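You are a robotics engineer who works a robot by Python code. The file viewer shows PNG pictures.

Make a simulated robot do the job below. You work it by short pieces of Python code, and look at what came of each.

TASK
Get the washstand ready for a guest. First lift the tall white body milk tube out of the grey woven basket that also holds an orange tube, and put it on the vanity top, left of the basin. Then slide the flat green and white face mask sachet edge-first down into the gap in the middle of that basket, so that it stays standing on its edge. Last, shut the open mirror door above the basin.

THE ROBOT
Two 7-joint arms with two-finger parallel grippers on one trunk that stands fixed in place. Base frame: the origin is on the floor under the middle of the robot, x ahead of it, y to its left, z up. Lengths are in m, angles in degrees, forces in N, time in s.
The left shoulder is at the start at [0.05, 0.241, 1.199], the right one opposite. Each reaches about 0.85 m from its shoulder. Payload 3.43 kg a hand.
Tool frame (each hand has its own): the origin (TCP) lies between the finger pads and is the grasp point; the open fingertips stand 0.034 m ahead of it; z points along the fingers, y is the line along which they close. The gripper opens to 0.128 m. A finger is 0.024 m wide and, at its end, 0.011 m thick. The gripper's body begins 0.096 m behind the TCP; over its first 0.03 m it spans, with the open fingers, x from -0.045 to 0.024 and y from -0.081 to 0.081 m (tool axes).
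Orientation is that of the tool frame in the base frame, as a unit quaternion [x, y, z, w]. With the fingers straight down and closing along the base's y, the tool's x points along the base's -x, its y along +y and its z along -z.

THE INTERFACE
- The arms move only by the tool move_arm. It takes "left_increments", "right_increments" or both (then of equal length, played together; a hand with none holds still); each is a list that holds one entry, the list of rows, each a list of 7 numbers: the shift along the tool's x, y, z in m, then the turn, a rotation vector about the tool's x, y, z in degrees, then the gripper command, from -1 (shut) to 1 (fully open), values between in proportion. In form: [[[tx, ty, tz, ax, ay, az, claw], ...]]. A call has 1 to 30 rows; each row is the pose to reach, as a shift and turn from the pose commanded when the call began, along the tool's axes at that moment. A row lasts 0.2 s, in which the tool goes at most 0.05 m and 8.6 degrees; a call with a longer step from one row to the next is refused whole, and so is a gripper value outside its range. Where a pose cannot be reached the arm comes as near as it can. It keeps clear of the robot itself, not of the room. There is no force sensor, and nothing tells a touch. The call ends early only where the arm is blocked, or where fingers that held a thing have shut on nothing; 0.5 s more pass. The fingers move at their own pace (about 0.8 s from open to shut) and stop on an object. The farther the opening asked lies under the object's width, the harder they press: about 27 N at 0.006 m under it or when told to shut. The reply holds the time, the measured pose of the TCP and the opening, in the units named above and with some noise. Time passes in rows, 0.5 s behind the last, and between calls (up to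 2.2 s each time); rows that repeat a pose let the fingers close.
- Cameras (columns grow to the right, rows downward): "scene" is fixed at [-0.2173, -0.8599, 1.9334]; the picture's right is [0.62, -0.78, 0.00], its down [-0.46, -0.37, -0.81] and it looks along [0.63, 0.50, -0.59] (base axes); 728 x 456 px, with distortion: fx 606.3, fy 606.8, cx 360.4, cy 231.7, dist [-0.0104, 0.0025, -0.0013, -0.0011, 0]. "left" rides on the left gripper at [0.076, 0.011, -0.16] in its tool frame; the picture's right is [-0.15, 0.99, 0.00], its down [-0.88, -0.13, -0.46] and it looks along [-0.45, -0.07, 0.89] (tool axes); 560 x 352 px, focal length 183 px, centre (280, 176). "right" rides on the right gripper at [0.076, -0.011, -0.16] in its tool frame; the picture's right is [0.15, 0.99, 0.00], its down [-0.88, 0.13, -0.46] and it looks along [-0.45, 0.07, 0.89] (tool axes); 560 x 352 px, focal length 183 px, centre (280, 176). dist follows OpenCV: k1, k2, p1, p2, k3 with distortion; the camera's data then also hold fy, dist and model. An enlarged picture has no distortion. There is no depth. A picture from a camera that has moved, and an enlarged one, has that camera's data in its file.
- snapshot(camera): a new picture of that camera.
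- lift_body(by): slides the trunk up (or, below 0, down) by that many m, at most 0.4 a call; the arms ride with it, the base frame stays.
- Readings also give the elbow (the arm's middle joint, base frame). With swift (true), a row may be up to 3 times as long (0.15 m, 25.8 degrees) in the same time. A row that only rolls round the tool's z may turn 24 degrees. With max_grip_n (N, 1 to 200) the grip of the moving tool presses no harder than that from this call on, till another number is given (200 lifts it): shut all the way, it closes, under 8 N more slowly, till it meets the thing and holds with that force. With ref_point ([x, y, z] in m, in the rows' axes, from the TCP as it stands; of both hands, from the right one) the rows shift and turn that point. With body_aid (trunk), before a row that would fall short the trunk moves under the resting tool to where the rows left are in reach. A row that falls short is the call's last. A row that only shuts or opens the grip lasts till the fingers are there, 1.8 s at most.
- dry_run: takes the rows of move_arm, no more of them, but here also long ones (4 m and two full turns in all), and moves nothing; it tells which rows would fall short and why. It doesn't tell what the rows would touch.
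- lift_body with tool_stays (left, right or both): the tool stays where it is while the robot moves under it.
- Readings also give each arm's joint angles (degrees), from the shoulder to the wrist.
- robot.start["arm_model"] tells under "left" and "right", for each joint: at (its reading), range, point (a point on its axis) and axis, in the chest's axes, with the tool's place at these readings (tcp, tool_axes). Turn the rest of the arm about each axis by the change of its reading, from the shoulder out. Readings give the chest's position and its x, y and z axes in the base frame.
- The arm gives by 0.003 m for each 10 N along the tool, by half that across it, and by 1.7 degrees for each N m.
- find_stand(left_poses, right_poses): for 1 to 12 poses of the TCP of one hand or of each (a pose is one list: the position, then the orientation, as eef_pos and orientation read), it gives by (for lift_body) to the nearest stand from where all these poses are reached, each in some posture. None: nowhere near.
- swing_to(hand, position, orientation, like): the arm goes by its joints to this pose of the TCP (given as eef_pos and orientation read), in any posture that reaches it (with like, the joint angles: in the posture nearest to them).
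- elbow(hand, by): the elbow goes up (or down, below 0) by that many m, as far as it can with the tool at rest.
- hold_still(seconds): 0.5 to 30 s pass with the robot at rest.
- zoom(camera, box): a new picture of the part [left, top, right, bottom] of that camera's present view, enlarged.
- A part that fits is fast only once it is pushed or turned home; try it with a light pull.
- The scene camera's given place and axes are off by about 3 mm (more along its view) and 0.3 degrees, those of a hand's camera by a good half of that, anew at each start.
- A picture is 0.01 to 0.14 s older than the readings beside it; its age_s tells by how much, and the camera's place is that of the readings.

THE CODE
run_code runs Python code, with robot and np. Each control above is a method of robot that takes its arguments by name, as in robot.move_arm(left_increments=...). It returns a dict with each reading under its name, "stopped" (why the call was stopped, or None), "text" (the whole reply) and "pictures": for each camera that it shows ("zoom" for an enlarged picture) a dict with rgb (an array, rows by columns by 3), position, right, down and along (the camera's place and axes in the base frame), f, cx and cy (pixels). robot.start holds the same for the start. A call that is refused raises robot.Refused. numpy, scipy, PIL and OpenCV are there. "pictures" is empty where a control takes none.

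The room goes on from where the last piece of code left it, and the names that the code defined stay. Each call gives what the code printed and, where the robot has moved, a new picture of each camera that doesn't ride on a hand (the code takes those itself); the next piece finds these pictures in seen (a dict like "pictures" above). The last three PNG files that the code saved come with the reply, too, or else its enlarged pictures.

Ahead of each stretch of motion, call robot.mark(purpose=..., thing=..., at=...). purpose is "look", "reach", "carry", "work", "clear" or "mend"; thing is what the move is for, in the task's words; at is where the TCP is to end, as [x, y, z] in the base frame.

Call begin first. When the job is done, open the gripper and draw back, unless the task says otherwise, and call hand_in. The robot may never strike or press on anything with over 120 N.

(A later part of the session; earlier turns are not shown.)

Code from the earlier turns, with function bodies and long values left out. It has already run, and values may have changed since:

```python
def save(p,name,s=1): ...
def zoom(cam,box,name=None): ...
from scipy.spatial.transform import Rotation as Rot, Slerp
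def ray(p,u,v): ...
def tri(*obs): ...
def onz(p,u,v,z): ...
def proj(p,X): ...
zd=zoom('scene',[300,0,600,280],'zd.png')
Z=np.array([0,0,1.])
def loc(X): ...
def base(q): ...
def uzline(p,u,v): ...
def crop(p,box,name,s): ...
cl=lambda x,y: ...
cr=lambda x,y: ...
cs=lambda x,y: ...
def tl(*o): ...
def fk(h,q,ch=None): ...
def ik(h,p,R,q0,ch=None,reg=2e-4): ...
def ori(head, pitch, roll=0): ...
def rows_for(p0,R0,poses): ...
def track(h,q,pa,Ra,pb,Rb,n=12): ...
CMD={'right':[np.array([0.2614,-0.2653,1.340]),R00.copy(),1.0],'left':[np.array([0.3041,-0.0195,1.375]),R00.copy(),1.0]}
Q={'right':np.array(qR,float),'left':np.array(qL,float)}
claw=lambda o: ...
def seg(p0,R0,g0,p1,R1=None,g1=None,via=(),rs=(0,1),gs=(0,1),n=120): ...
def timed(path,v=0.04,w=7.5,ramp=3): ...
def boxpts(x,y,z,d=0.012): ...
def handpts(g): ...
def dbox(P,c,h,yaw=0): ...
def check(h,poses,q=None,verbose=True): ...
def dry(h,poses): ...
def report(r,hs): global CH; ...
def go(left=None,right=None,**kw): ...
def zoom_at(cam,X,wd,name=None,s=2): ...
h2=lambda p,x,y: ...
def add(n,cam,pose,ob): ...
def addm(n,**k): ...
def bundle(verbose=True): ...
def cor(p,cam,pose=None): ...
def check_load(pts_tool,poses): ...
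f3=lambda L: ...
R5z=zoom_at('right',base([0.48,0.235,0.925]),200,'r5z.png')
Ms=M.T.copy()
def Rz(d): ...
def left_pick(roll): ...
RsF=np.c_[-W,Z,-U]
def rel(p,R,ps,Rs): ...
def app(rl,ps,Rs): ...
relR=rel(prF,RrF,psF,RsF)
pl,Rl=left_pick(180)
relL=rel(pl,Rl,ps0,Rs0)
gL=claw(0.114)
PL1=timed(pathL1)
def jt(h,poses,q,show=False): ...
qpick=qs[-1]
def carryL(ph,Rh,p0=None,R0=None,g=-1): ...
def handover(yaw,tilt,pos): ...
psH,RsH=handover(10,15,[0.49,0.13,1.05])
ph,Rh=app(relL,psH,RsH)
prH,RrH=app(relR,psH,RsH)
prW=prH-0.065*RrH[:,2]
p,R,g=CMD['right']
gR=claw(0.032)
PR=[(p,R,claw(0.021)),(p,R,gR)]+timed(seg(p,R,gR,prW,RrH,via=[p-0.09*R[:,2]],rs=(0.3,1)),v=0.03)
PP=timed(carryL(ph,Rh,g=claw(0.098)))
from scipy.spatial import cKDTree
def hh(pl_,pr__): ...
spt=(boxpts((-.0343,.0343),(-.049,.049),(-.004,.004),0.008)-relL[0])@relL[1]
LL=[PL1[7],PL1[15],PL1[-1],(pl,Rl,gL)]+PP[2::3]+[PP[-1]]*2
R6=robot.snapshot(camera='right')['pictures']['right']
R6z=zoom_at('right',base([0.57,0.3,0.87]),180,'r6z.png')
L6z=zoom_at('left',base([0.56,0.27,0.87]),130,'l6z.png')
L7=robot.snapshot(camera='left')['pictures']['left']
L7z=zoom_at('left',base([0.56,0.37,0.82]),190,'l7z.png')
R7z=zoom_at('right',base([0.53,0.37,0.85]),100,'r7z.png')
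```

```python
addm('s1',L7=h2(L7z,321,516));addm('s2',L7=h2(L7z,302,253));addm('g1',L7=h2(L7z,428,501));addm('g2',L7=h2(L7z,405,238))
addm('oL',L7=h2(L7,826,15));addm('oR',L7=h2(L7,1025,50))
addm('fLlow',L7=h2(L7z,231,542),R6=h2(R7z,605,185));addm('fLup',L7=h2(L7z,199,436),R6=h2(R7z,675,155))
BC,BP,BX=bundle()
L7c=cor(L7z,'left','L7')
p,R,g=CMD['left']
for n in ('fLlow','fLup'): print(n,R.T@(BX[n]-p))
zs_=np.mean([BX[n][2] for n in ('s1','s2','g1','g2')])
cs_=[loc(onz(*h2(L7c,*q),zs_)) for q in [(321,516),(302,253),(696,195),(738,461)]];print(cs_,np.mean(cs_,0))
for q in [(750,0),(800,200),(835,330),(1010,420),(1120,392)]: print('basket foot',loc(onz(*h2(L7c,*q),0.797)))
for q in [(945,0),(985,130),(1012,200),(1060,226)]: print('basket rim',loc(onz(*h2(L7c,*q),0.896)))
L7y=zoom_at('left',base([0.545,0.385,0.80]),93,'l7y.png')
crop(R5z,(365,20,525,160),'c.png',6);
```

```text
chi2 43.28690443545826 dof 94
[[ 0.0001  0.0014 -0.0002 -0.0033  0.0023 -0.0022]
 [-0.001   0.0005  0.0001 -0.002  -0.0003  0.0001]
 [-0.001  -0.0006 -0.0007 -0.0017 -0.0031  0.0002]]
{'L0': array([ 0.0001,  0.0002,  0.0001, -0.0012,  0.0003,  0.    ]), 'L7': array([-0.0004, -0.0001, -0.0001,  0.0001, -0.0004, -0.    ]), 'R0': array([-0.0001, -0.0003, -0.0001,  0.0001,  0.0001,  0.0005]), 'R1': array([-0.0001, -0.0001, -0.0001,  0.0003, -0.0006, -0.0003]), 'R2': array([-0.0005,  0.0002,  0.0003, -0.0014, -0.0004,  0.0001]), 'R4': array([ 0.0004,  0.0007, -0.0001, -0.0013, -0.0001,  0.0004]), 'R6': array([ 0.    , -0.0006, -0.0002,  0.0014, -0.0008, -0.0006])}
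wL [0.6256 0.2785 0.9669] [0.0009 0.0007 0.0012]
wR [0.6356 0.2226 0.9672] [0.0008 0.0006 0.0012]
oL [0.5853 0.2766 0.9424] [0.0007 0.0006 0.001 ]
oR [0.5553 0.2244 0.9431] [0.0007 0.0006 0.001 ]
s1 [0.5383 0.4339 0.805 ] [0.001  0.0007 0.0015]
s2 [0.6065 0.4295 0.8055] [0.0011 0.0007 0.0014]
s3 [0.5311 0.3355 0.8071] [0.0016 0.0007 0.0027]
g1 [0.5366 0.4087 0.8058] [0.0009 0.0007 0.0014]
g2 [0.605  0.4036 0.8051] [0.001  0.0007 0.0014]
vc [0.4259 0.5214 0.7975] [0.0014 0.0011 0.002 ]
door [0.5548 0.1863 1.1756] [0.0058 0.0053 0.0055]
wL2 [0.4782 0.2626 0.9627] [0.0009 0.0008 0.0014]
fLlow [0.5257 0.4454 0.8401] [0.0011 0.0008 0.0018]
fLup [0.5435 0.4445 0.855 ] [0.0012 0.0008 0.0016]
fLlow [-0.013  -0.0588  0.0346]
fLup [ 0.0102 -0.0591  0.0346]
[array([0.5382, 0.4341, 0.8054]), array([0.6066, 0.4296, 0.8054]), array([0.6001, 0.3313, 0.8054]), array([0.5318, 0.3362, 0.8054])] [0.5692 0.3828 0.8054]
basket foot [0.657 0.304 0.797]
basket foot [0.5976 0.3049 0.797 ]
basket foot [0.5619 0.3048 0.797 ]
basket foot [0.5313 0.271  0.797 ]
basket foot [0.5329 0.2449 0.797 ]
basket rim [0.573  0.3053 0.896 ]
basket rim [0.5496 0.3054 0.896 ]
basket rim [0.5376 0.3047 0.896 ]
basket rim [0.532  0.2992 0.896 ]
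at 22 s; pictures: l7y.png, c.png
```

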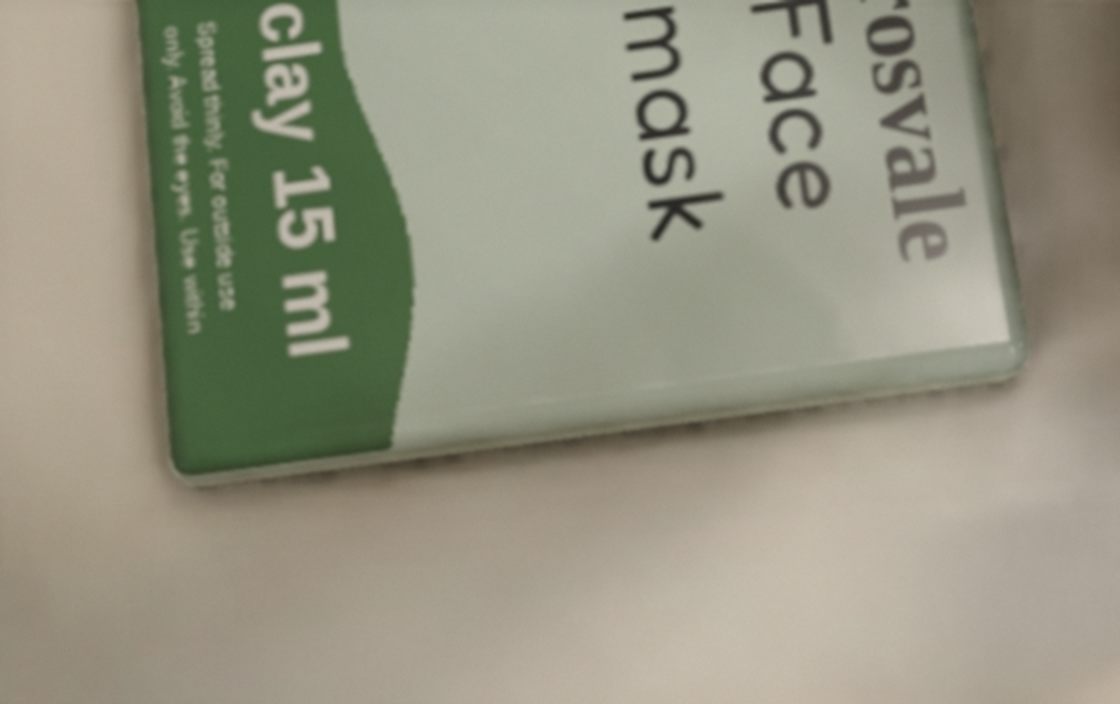

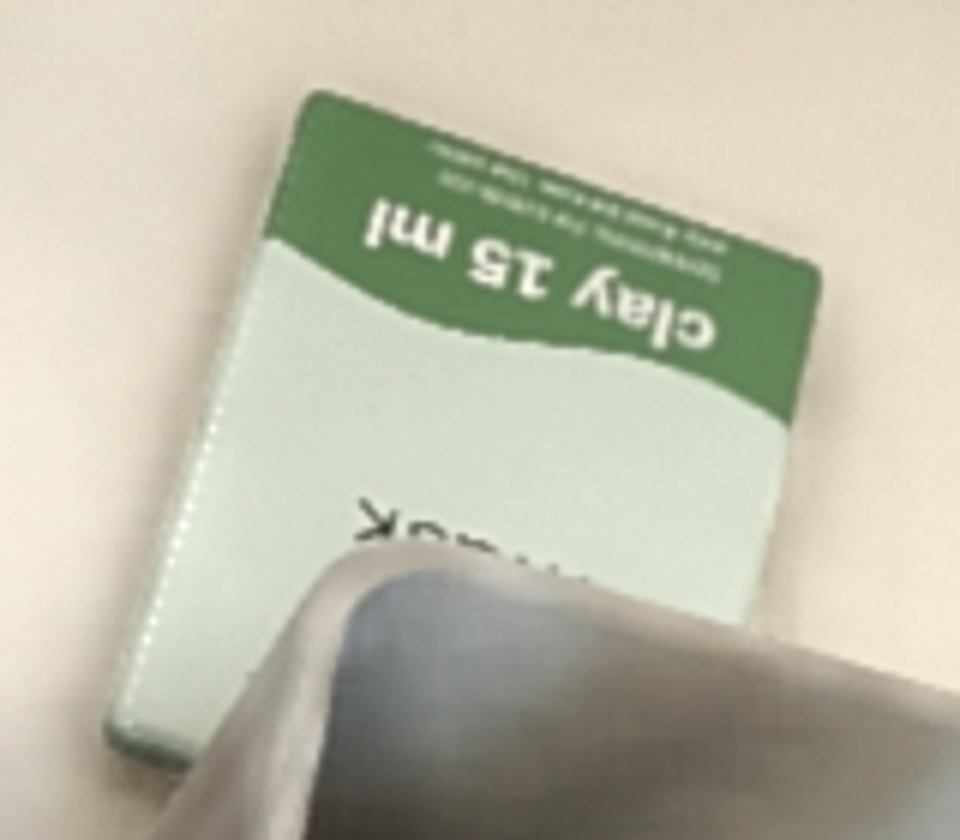

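```python
p,R,g=CMD['left']
pl=base([0.5356,0.3851,p[2]-0.0415]);gL=claw(0.111)
PL2=timed(seg(p,R,gL,pl,via=[pl+0.018*Z]),v=0.014,ramp=2)
check('left',PL2);print(dry('left',PL2))
r=go(left=PL2)
L8z=zoom_at('left',base([0.56,0.38,0.805]),170,'l8z.png')
R8z=zoom_at('right',base([0.53,0.37,0.85]),93,'r8z.png')
S8z=zoom_at('scene',base([0.55,0.42,0.82]),121,'s8z.png')
```

```text
left 6 rows {'top': (0.003, 5), 'bL': (0.005, 5), 'bF': (0.007, 5), 'orange': (0.039, 4), 'panel': (0.058, 3), 'white': (0.041, 5)} q [  88.  -11. -141.   43.  -35.   17.  -18.] 0.0
every row is in reach
t 24.1 stopped None chest [-0.0007, 0.0012, 1.1988]
left at [0.5369 0.3839 0.8328] cmd [0.5356 0.3851 0.8334] dR [ 0.07  0.13 -0.08] open 0.1111 q [  85.4   -9.6 -134.6   41.9  -48.3   19.   -12. ] elbow [0.1234 0.3685 1.1592]
at 24 s; pictures: scene, l8z.png, r8z.png, s8z.png
```

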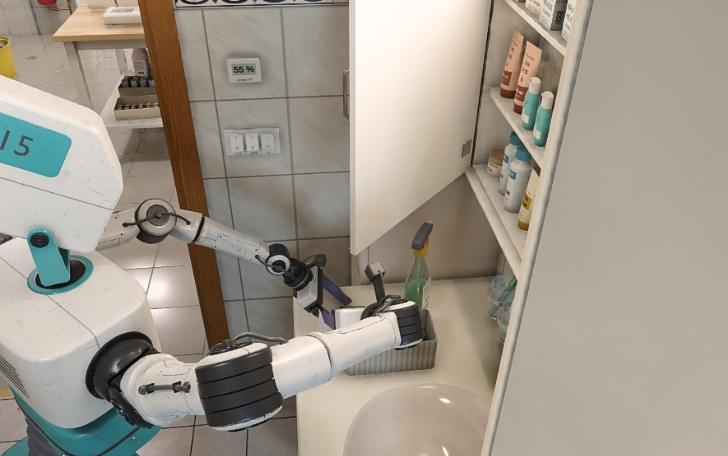

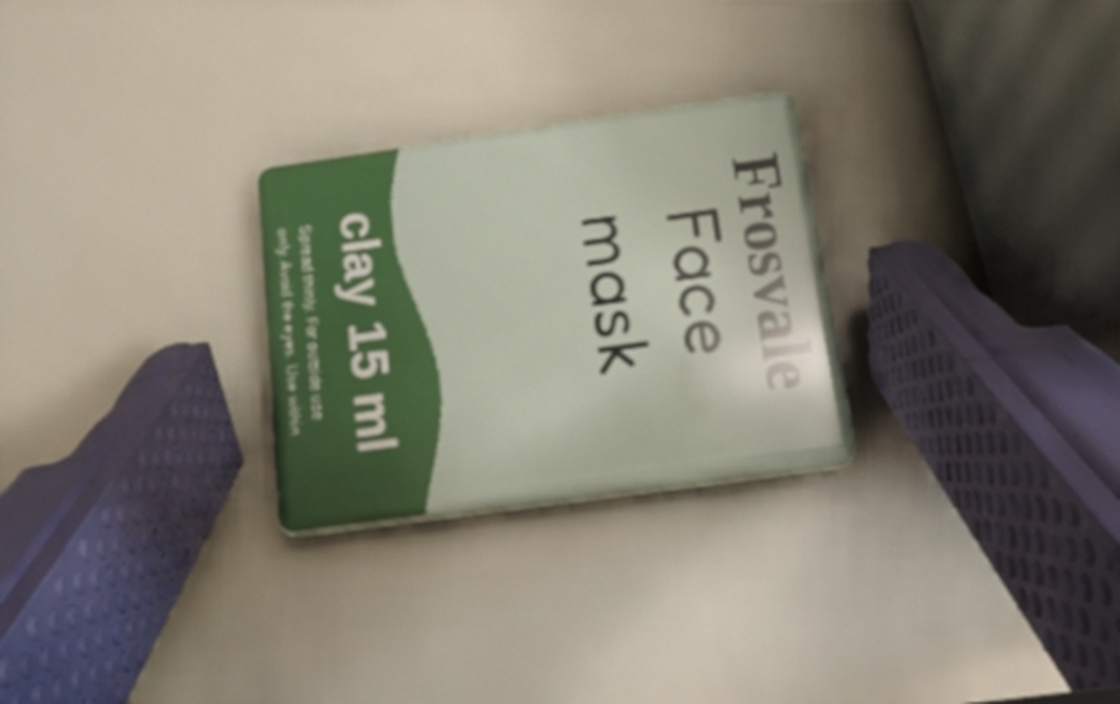

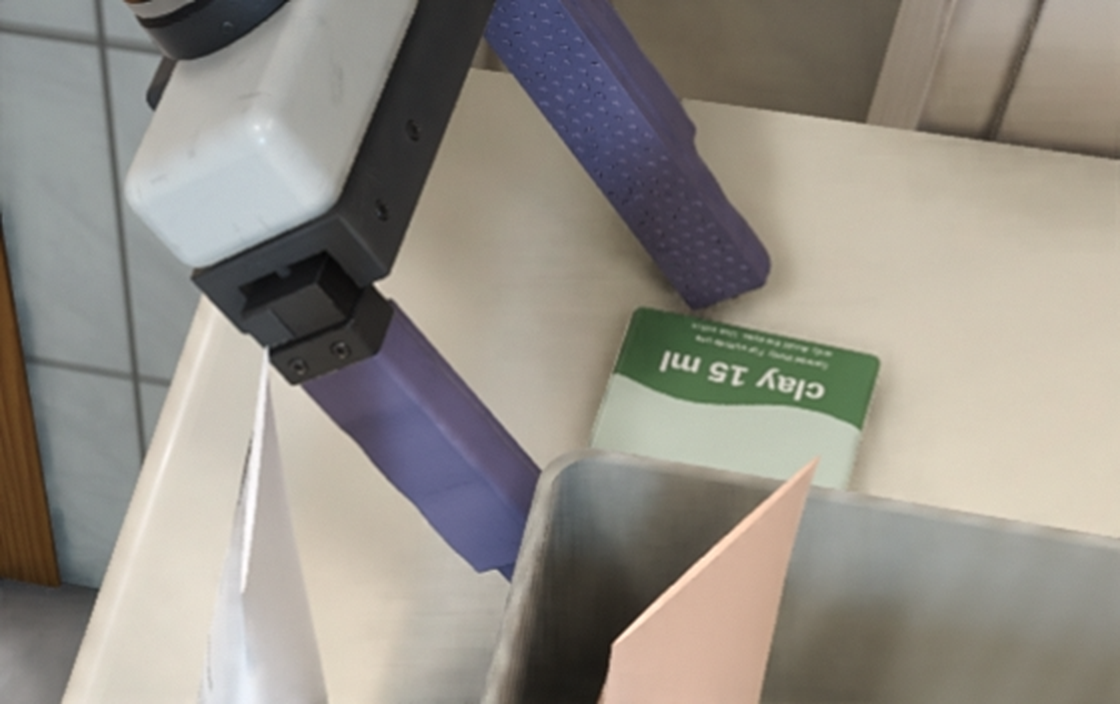

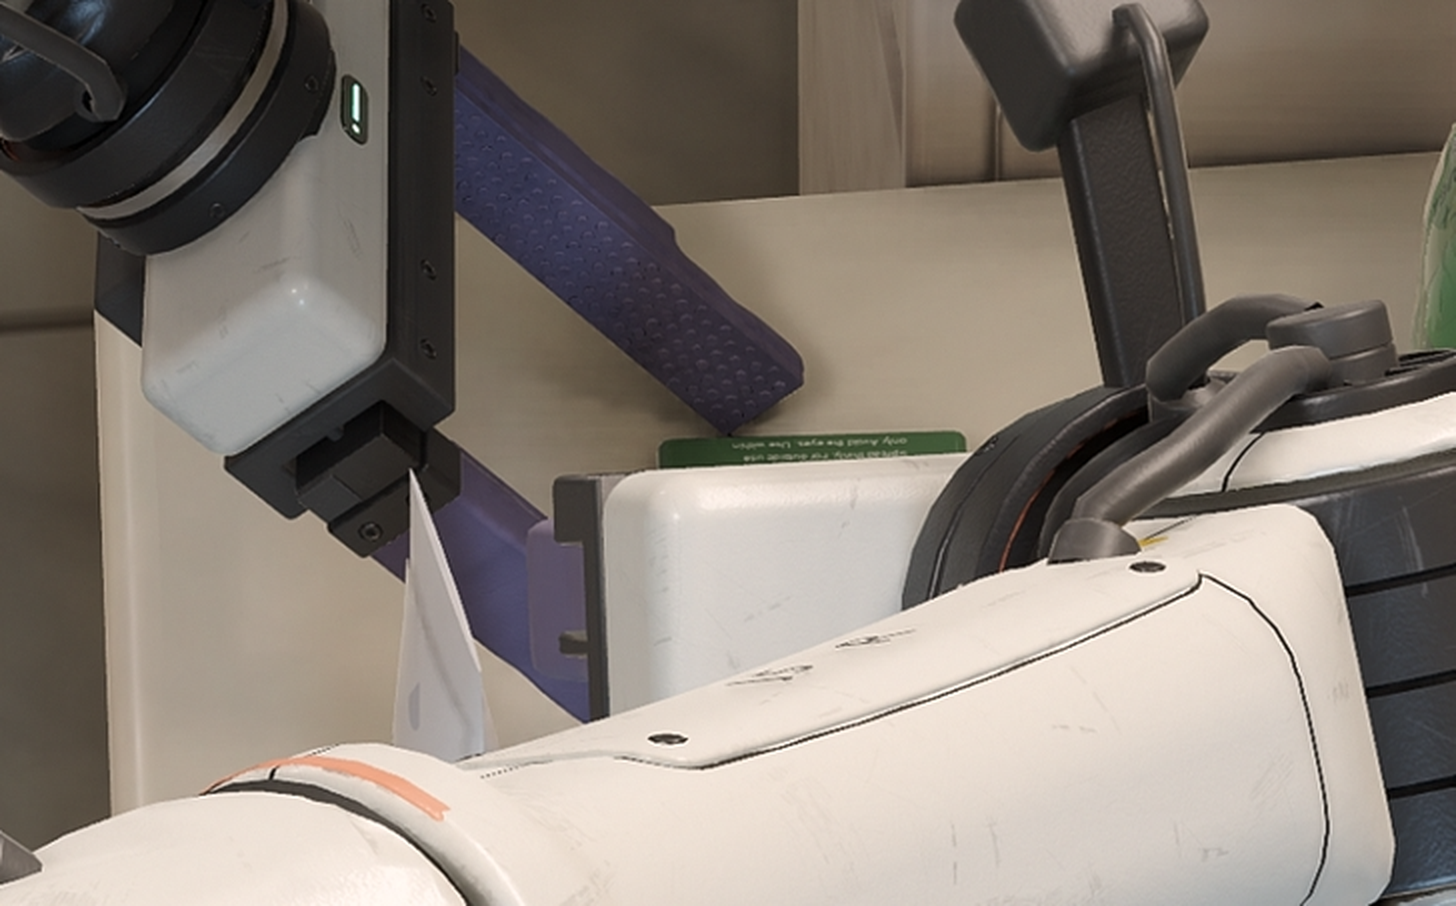

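```python
p,R,g=CMD['left']
r=go(left=[(p,R,-1.0)],max_grip_n=12)
L9z=zoom_at('left',base([0.56,0.38,0.805]),170,'l9z.png')
R9z=zoom_at('right',base([0.53,0.37,0.85]),93,'r9z.png')
Rs0=Rz(-3.7)@Ms; ps0=base([0.5692,0.3828,0.8015]);relL=rel(p,R,ps0,Rs0)
ph,Rh=app(relL,psH,RsH)
pathC=seg(p,R,-1,ph,Rh,-1,via=[p+base([-0.02,0.015,0.15]),base([0.455,0.37,1.125]),ph+base([-0.01,0.08,0.025])],rs=(0.15,1))
PP=timed(pathC,v=0.028,w=6)
check('left',PP);check_load((boxpts((-.0343,.0343),(-.049,.049),(-.004,.004),0.008)-relL[0])@relL[1],PP)
qs=jt('left',PP,Q['left'],True);print(dry('left',PP))
```

```text
t 25.3 stopped None chest [-0.0008, 0.0013, 1.1987]
left at [0.5368 0.3845 0.8327] cmd [0.5356 0.3851 0.8334] dR [-0.08  0.19  0.03] open 0.0995 q [  85.4   -9.4 -134.4   42.   -48.4   18.8  -12.3] elbow [0.1222 0.3728 1.161 ]
left 25 rows {'top': (0.01, 0), 'bL': (0.058, 0), 'bF': (0.055, 0), 'panel': (0.07, 0), 'white': (0.042, 0)} q [ 129.  -15. -147.  105.  -50.  -46.  -82.] 0.0
load {'door': (0.066, 19), 'top': (0.008, 0), 'bL': (0.024, 0), 'bF': (0.03, 4), 'orange': (0.042, 6), 'panel': (0.079, 2), 'white': (0.048, 10)}
[0.5345 0.3858 0.8412] [  87.   -9. -135.   45.  -48.   18.  -11.] 0.0 [0.1225 0.3772 1.1708]
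[0.5321 0.387  0.8567] [  91.   -8. -136.   48.  -48.   18.   -9.] 0.0 [0.1204 0.3821 1.1872]
[0.528  0.388  0.8799] [  95.   -7. -137.   53.  -48.   18.   -6.] 0.0001 [0.1164 0.3877 1.211 ]
[0.5224 0.388  0.9068] [ 100.   -5. -138.   58.  -47.   18.   -4.] 0.0001 [0.1106 0.3919 1.2377]
[0.516  0.3863 0.9335] [ 105.   -4. -138.   64.  -48.   16.   -3.] 0.0001 [0.1028 0.3945 1.2643]
[0.5088 0.3827 0.9598] [ 110.   -3. -140.   70.  -49.   13.   -2.] 0.0001 [0.0934 0.3947 1.2914]
[0.5013 0.3769 0.9848] [ 116.   -2. -142.   76.  -51.    9.   -2.] 0.0001 [0.084  0.3911 1.3178]
[0.4945 0.3699 1.005 ] [ 120.   -2. -144.   81.  -52.    4.   -3.] 0.0001 [0.0768 0.3836 1.3402]
[0.4884 0.3621 1.0213] [ 124.   -3. -146.   86.  -53.   -2.   -4.] 0.0001 [0.072  0.3727 1.3593]
[0.483  0.3536 1.0349] [ 127.   -3. -147.   90.  -42.   -6.  -19.] 0.0009 [0.0655 0.3687 1.3712]
[0.4781 0.3445 1.0462] [ 129.   -2. -147.   93.  -38.   -9.  -28.] 0.0003 [0.0594 0.3668 1.3797]
[0.4736 0.3347 1.0556] [ 130.   -2. -147.   96.  -38.  -13.  -33.] 0.0001 [0.0546 0.3652 1.3861]
[0.4695 0.3243 1.0633] [ 131.   -2. -147.   98.  -38.  -16.  -38.] 0.0001 [0.051  0.3637 1.3909]
[0.4659 0.3133 1.0696] [ 132.   -2. -147.  101.  -39.  -20.  -43.] 0.0 [0.0488 0.3624 1.3942]
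[0.4626 0.3016 1.0744] [ 133.   -2. -147.  103.  -40.  -23.  -47.] 0.0 [0.0478 0.361  1.3962]
[0.4597 0.2893 1.078 ] [ 133.   -2. -147.  104.  -42.  -26.  -51.] 0.0 [0.0481 0.3594 1.3971]
[0.4571 0.2763 1.0803] [ 133.   -2. -147.  105.  -43.  -29.  -55.] 0.0 [0.0498 0.3575 1.397 ]
[0.455  0.2624 1.0814] [ 133.   -3. -147.  106.  -45.  -32.  -59.] 0.0 [0.0527 0.3551 1.3961]
[0.4533 0.2477 1.0813] [ 132.   -4. -147.  107.  -46.  -35.  -63.] 0.0 [0.057  0.3519 1.3943]
[0.452 0.232 1.08 ] [ 132.   -5. -147.  107.  -48.  -38.  -67.] 0.0 [0.0627 0.3476 1.3918]
[0.4514 0.215  1.0773] [ 131.   -7. -147.  107.  -49.  -40.  -71.] 0.0 [0.0698 0.3419 1.3885]
[0.4514 0.1962 1.0733] [ 131.   -9. -147.  107.  -50.  -42.  -75.] 0.0 [0.0784 0.334  1.3845]
[0.4521 0.1781 1.0685] [ 130.  -12. -147.  106.  -51.  -44.  -79.] 0.0 [0.0872 0.3248 1.3802]
[0.4533 0.1643 1.0644] [ 130.  -14. -147.  105.  -51.  -45.  -81.] 0.0 [0.094  0.3172 1.3766]
[0.4541 0.1568 1.0621] [ 129.  -15. -147.  105.  -50.  -46.  -82.] 0.0 [0.0976 0.3129 1.3745]
every row is in reach
at 25 s; pictures: scene, l9z.png, r9z.png
```

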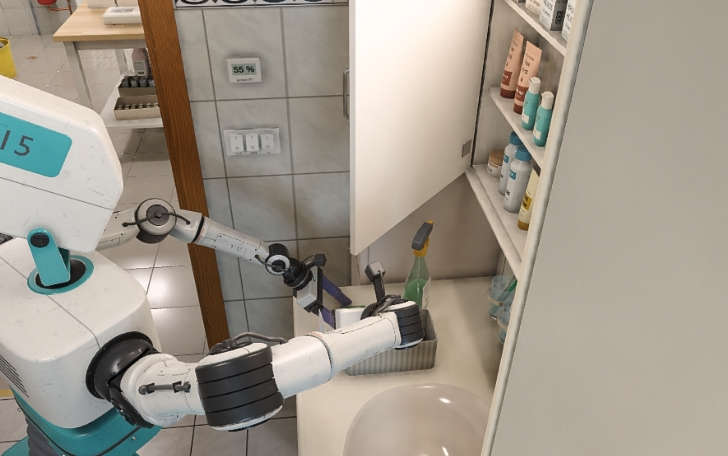

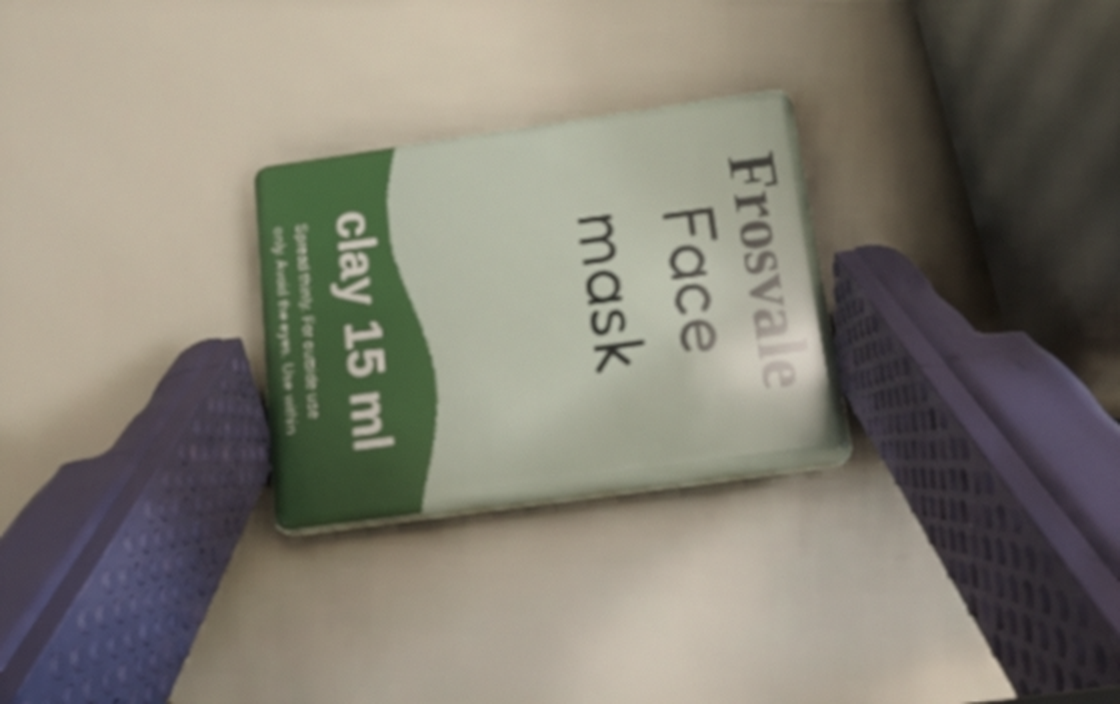

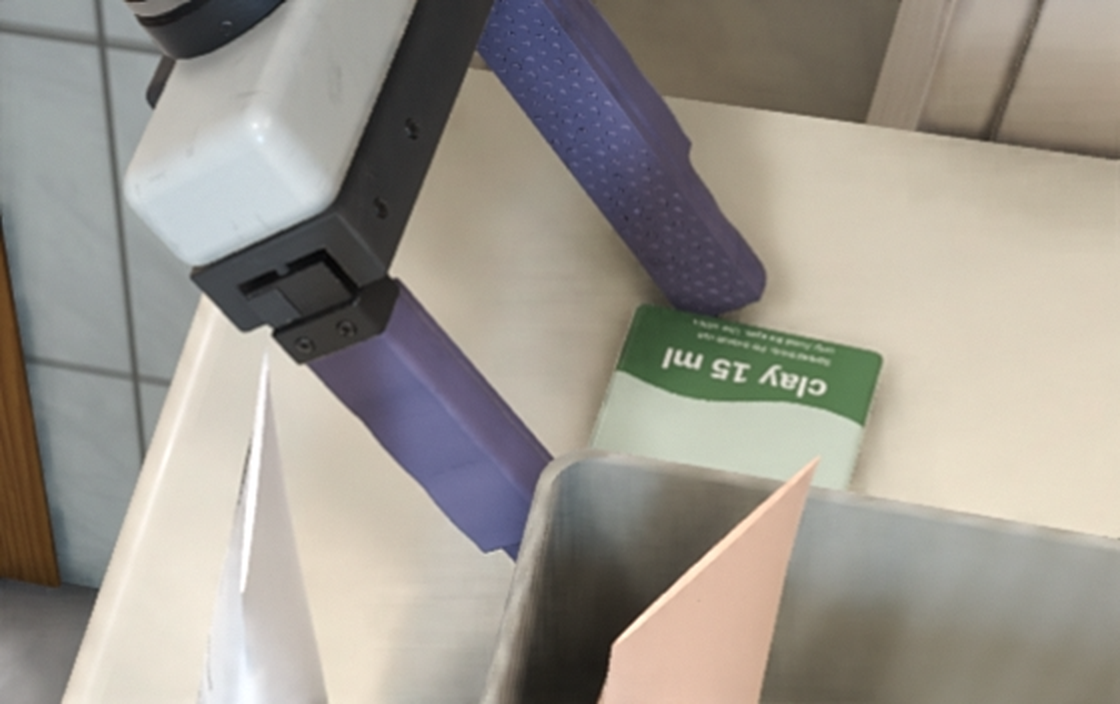

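```python
robot.mark(purpose='carry',thing='flat green and white face mask sachet',at=[float(x) for x in ph])
k=11
r=go(left=timed(pathC[:k+1],v=0.02,ramp=2))
L10z=zoom('left',[int(round(280-L9z['cx']*170/560)),int(round(176-L9z['cy']*170/560)),int(round(280-L9z['cx']*170/560))+170,int(round(176-L9z['cy']*170/560))+106]);save(L10z,'l10z.png',2)
R10z=zoom_at('right',base([0.53,0.37,0.87]),93,'r10z.png')
```

```text
t 26.7 stopped None chest [-0.0006, 0.0006, 1.1979]
left at [0.527  0.389  0.8901] cmd [0.5264 0.3882 0.8879] dR [-0.13  0.09  0.01] open 0.0995 q [  94.1   -3.7 -130.2   54.7  -61.1   20.7    1.1] elbow [0.1085 0.3984 1.2058]
at 27 s; pictures: scene, l10z.png, r10z.png
```

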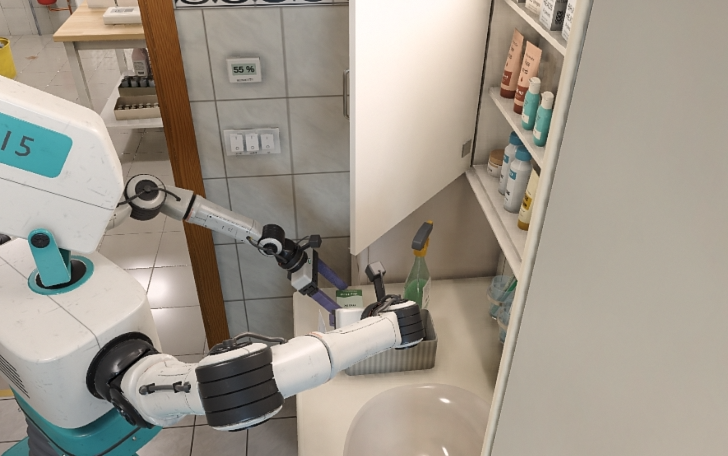

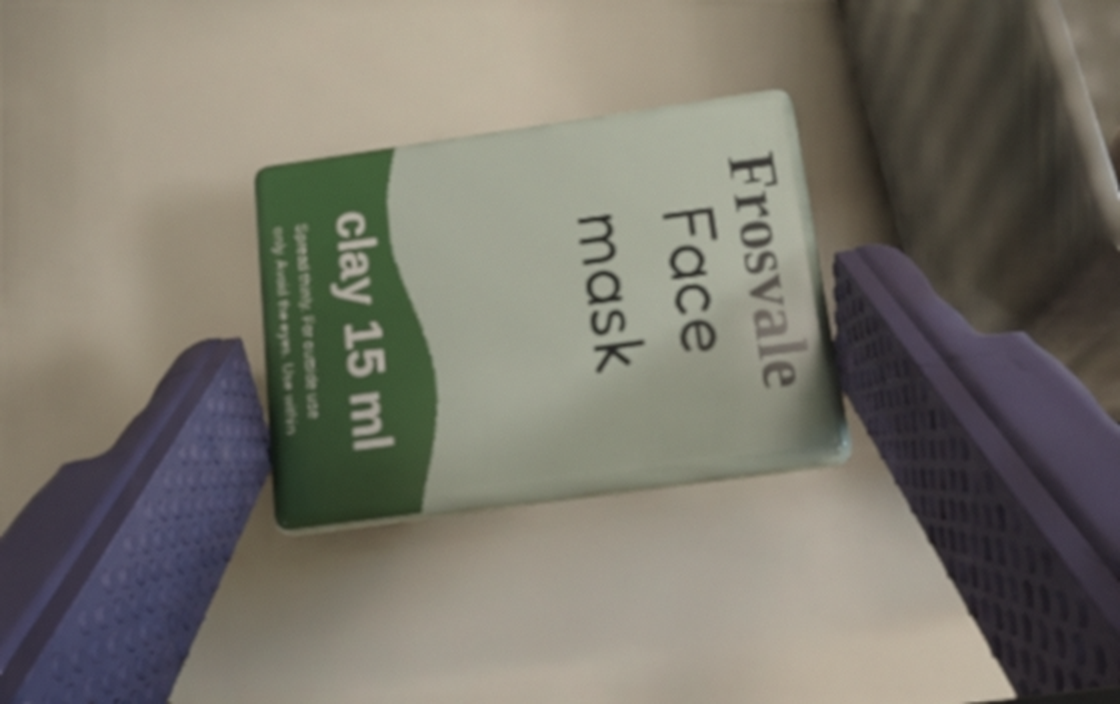

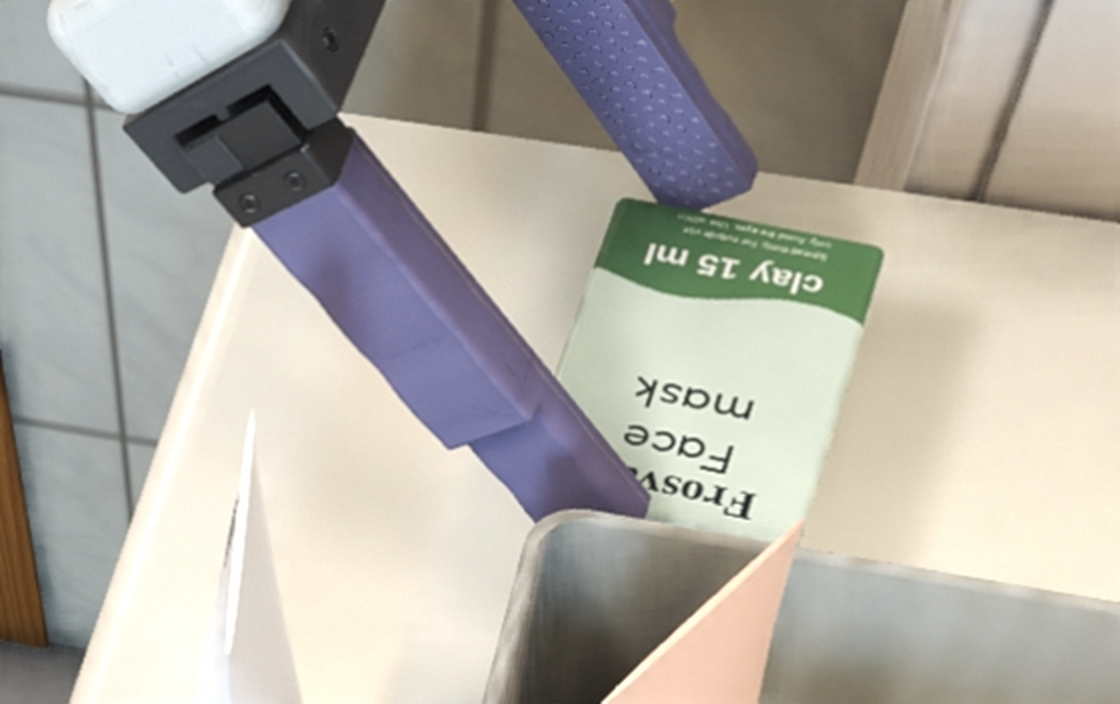

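```python
PP=timed(pathC[k:],v=0.028,w=6)
check('left',[(a_,b_,claw(0.1)) for a_,b_,c_ in PP])
t=dry('left',PP);print(t)
def samezoom(cam,z,wd):
    l=int(round(280-z['cx']*wd/560));t=int(round(176-z['cy']*wd/560));return zoom(cam,[l,t,l+wd,t+int(wd*352/560)])
if t.startswith('every'):
    r=go(left=PP)
    L11z=samezoom('left',L9z,170);save(L11z,'l11z.png',2)
    R11z=zoom_at('right',psH,150,'r11z.png')
    L11=robot.snapshot(camera='left')['pictures']['left'];save(L11,'l11.png',2)
```

```text
left 23 rows {'door': (0.066, 18), 'top': (0.065, 0), 'bL': (0.016, 0), 'bF': (0.016, 0), 'orange': (0.052, 0), 'panel': (0.062, 0), 'white': (0.042, 19)} q [ 130.  -15. -147.  105.  -51.  -46.  -82.] 0.0
every row is in reach
t 31.8 stopped None chest [-0.0007, -0.0002, 1.1989]
left at [0.455  0.1575 1.0621] cmd [0.4541 0.1568 1.0621] dR [ 0.08  0.11 -0.08] open 0.0992 q [ 115.1    1.5 -130.9  104.3  -48.6  -28.7 -105.3] elbow [0.0715 0.4065 1.3202]
at 32 s; pictures: scene, l11z.png, r11z.png, l11.png
```

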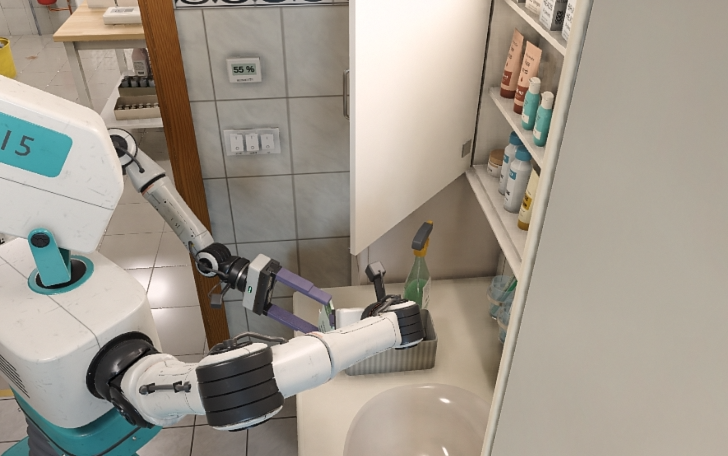

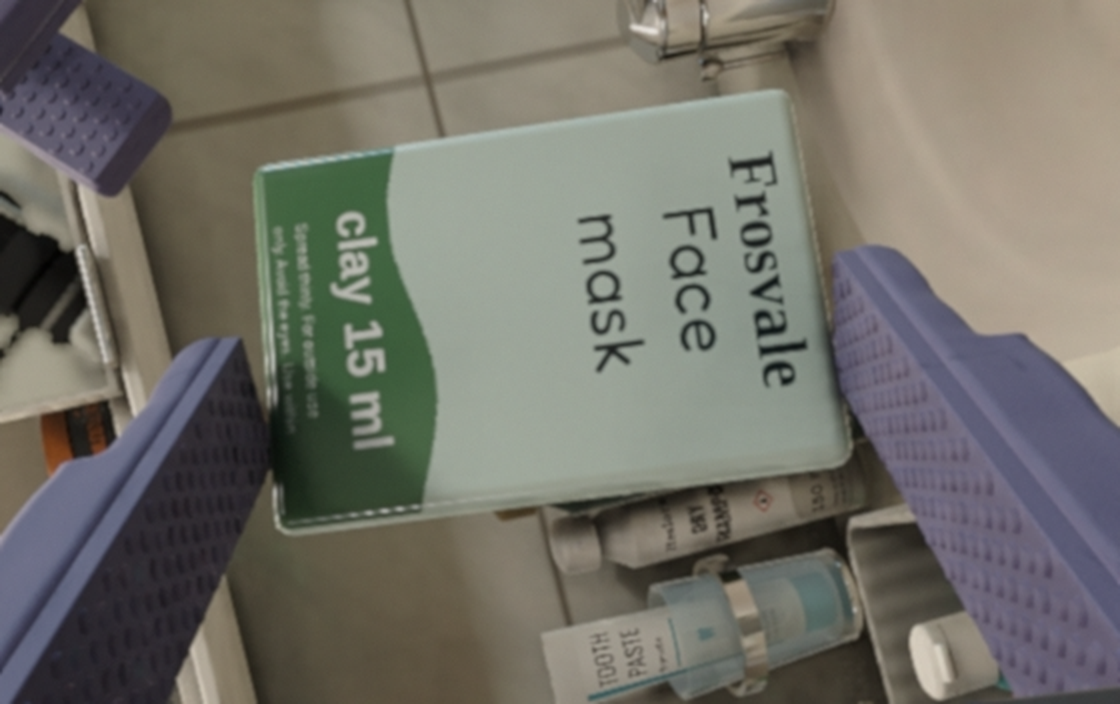

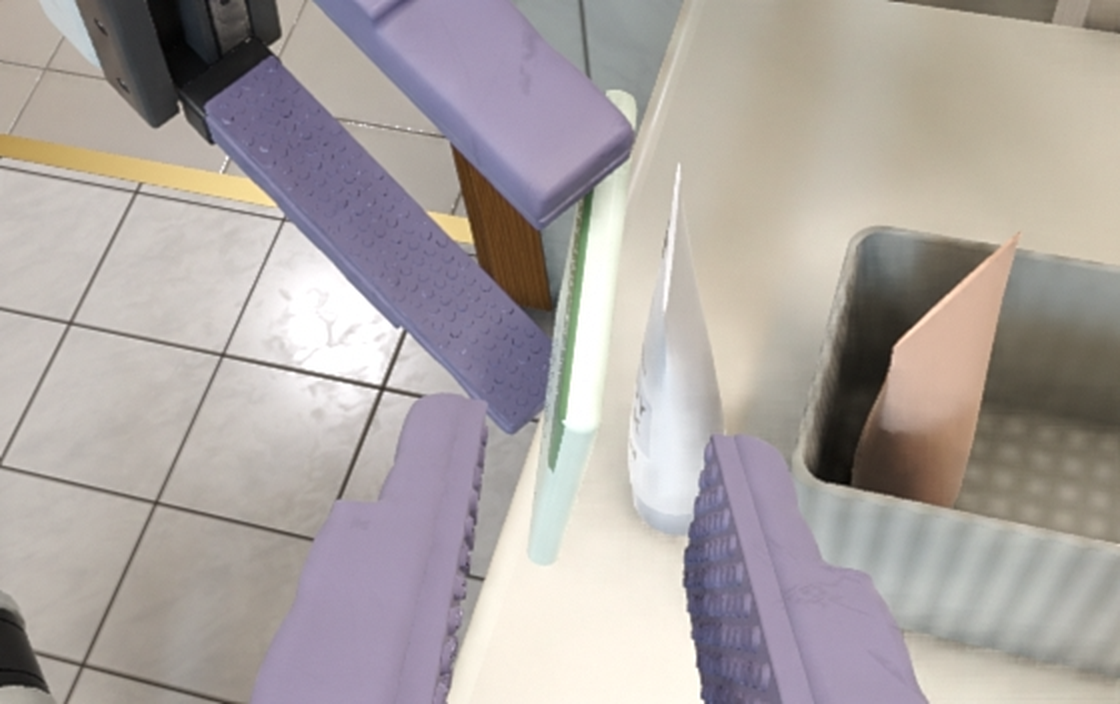

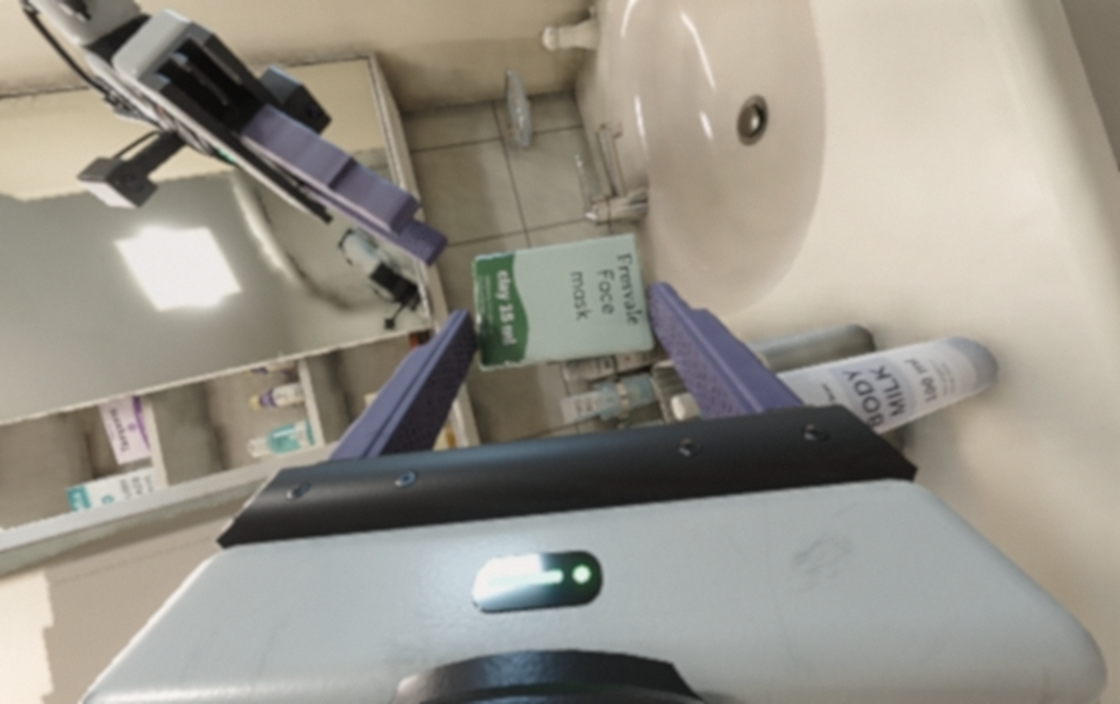

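```python
R11c=cor(R11z,'right');L11c=cor(L11z,'left')
def ins(X): return (RsH.T@(X-psH)).round(4)
print('far top',ins(tri(h2(R11c,581,430),h2(L11c,253,168))[0]))
print('far bottom',ins(tri(h2(R11c,542,564),h2(L11c,790,88))[0]))
print('near top',ins(tri(h2(R11c,621,90),h2(L11c,277,534))[0]))
for n,c_ in dict(ft=(.0343,.049),fb=(.0343,-.049),nt=(-.0343,.049)).items():
    print(n,[(2*proj(R11c,psH+RsH@np.array([*c_,t]))).round(0) for t in (.004,0,-.004)],(2*proj(L11c,psH+RsH@np.array([*c_,0]))).round(0))
p,R,g=CMD['right']
print('tips',[(2*proj(R11c,p+R@np.array([0.012,y,0.034]))).round(0) for y in (-.016,.016)],[(2*proj(L11c,p+R@np.array([x,.016,0.034]))).round(0) for x in (-.012,.012)])
PRh=timed(seg(p,R,g,prH),v=0.02,ramp=2);print(dry('right',PRh+[(prH,R,-1)]))
```

```text
far top [ 0.0356  0.0513 -0.0011]
far bottom [ 0.0345 -0.0487 -0.0005]
near top [-0.0337  0.0507 -0.0014]
ft [array([551., 426.]), array([574., 429.]), array([596., 432.])] [263. 172.]
fb [array([521., 565.]), array([537., 567.]), array([553., 569.])] [791.  93.]
nt [array([592.,  85.]), array([613.,  88.]), array([634.,  92.])] [286. 532.]
tips [array([483., 390.]), array([697., 420.])] [array([161.,  95.]), array([ 91., 187.])]
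every row is in reach
at 32 s; pictures: scene
```

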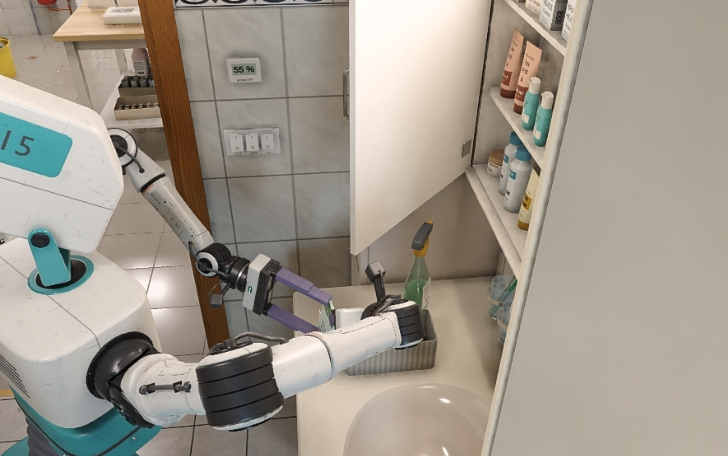

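```python
prH2=prH+RsH@np.array([0.0,0.0025,-0.0003])
robot.mark(purpose='reach',thing='flat green and white face mask sachet',at=[float(x) for x in prH2])
r=go(right=timed(seg(p,R,g,prH2),v=0.02,ramp=2))
L12z=samezoom('left',L9z,170);save(L12z,'l12z.png',2)
R12z=zoom_at('right',psH,180,'r12z.png')
```

```text
t 33.2 stopped None chest [-0.0007, -0.0002, 1.1987]
right at [0.5095 0.0892 1.1022] cmd [0.5093 0.0883 1.1026] dR [-0.22 -0.26  0.07] open 0.0319 q [ -2.9 128.8 -16.2 112.    4.5  47.5 -80.3] elbow [ 0.3982 -0.2865  1.3888]
at 33 s; pictures: scene, l12z.png, r12z.png
```

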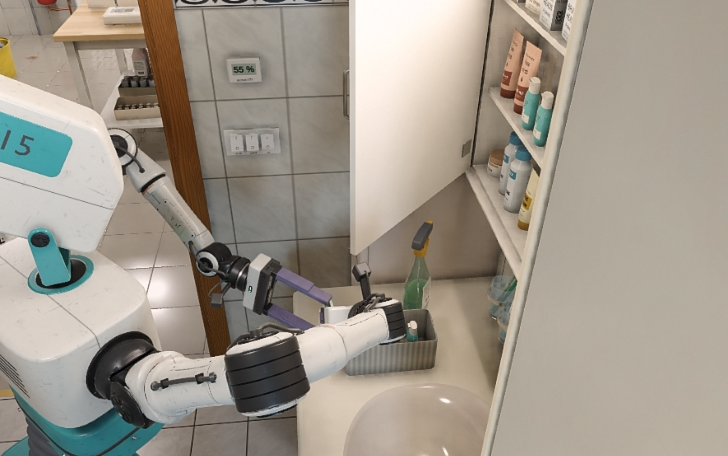

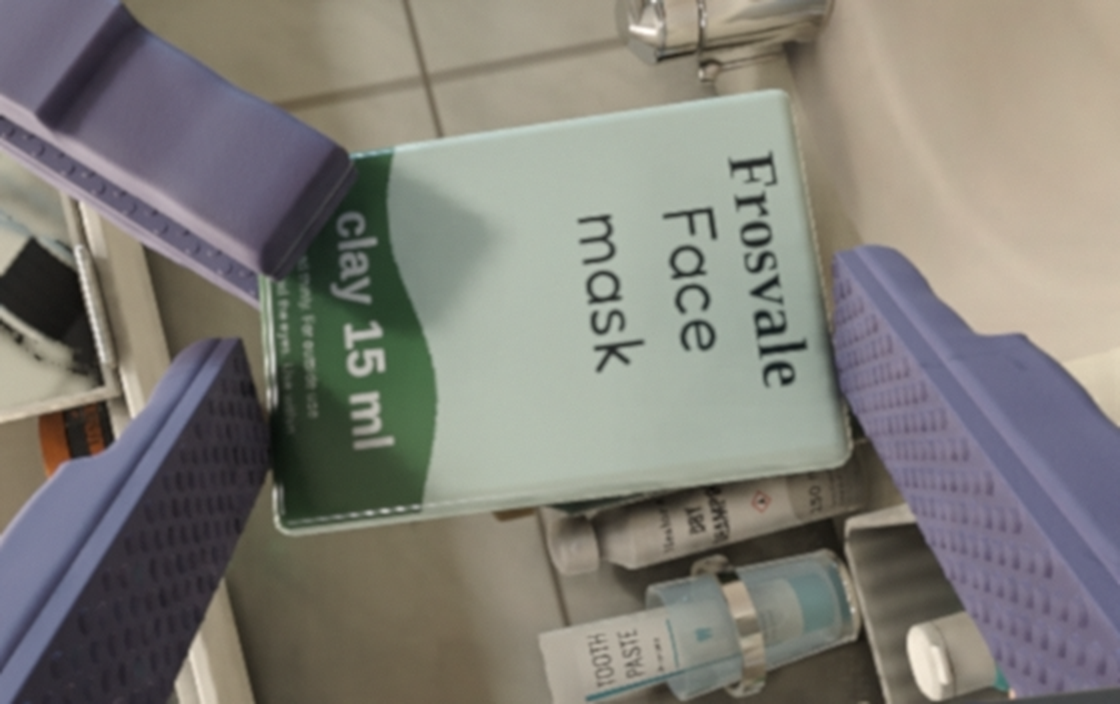

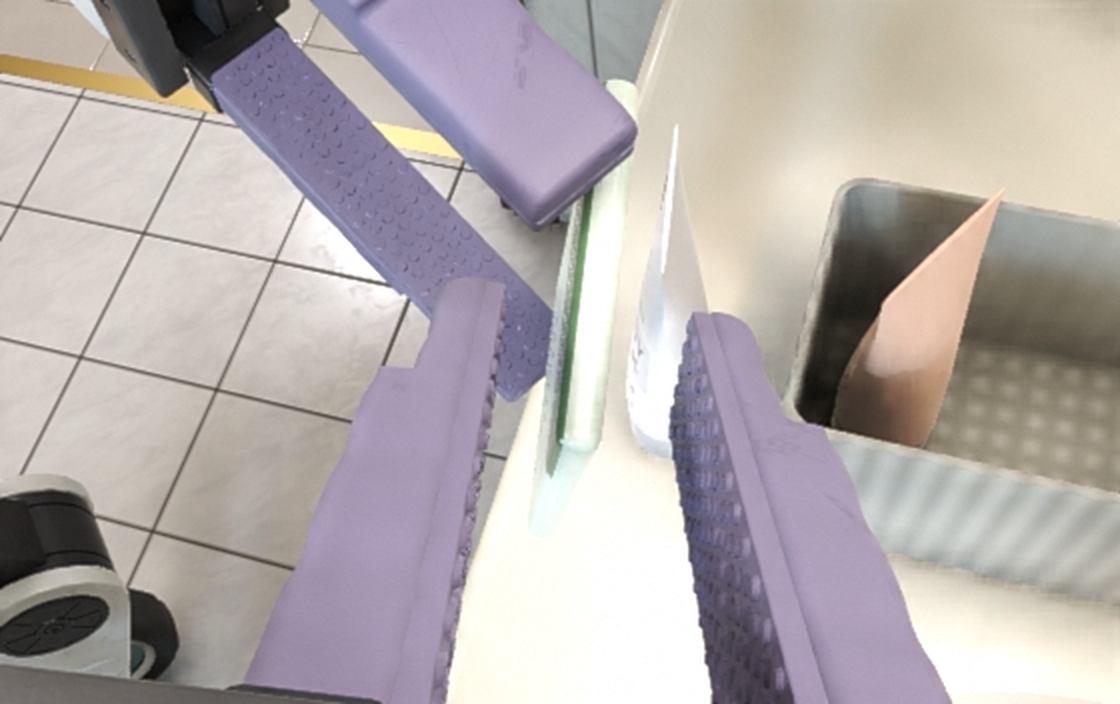

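```python
p,R,g=CMD['right']
r=go(right=[(p,R,-1.0)],max_grip_n=12)
print(r['left_opening'])
L13z=samezoom('left',L9z,170);save(L13z,'l13z.png',2)
R13z=samezoom('right',R12z,180);save(R13z,'r13z.png',2)
```

```text
t 34.9 stopped None chest [-0.0006, -0.0002, 1.1987]
right at [0.5095 0.0891 1.1022] cmd [0.5093 0.0883 1.1026] dR [ 0.15 -0.02 -0.13] open 0.0072 q [ -3.  128.7 -16.  111.8   4.5  47.8 -80.4] elbow [ 0.4007 -0.287   1.3872]
0.0992
at 35 s; pictures: scene, l13z.png, r13z.png
```

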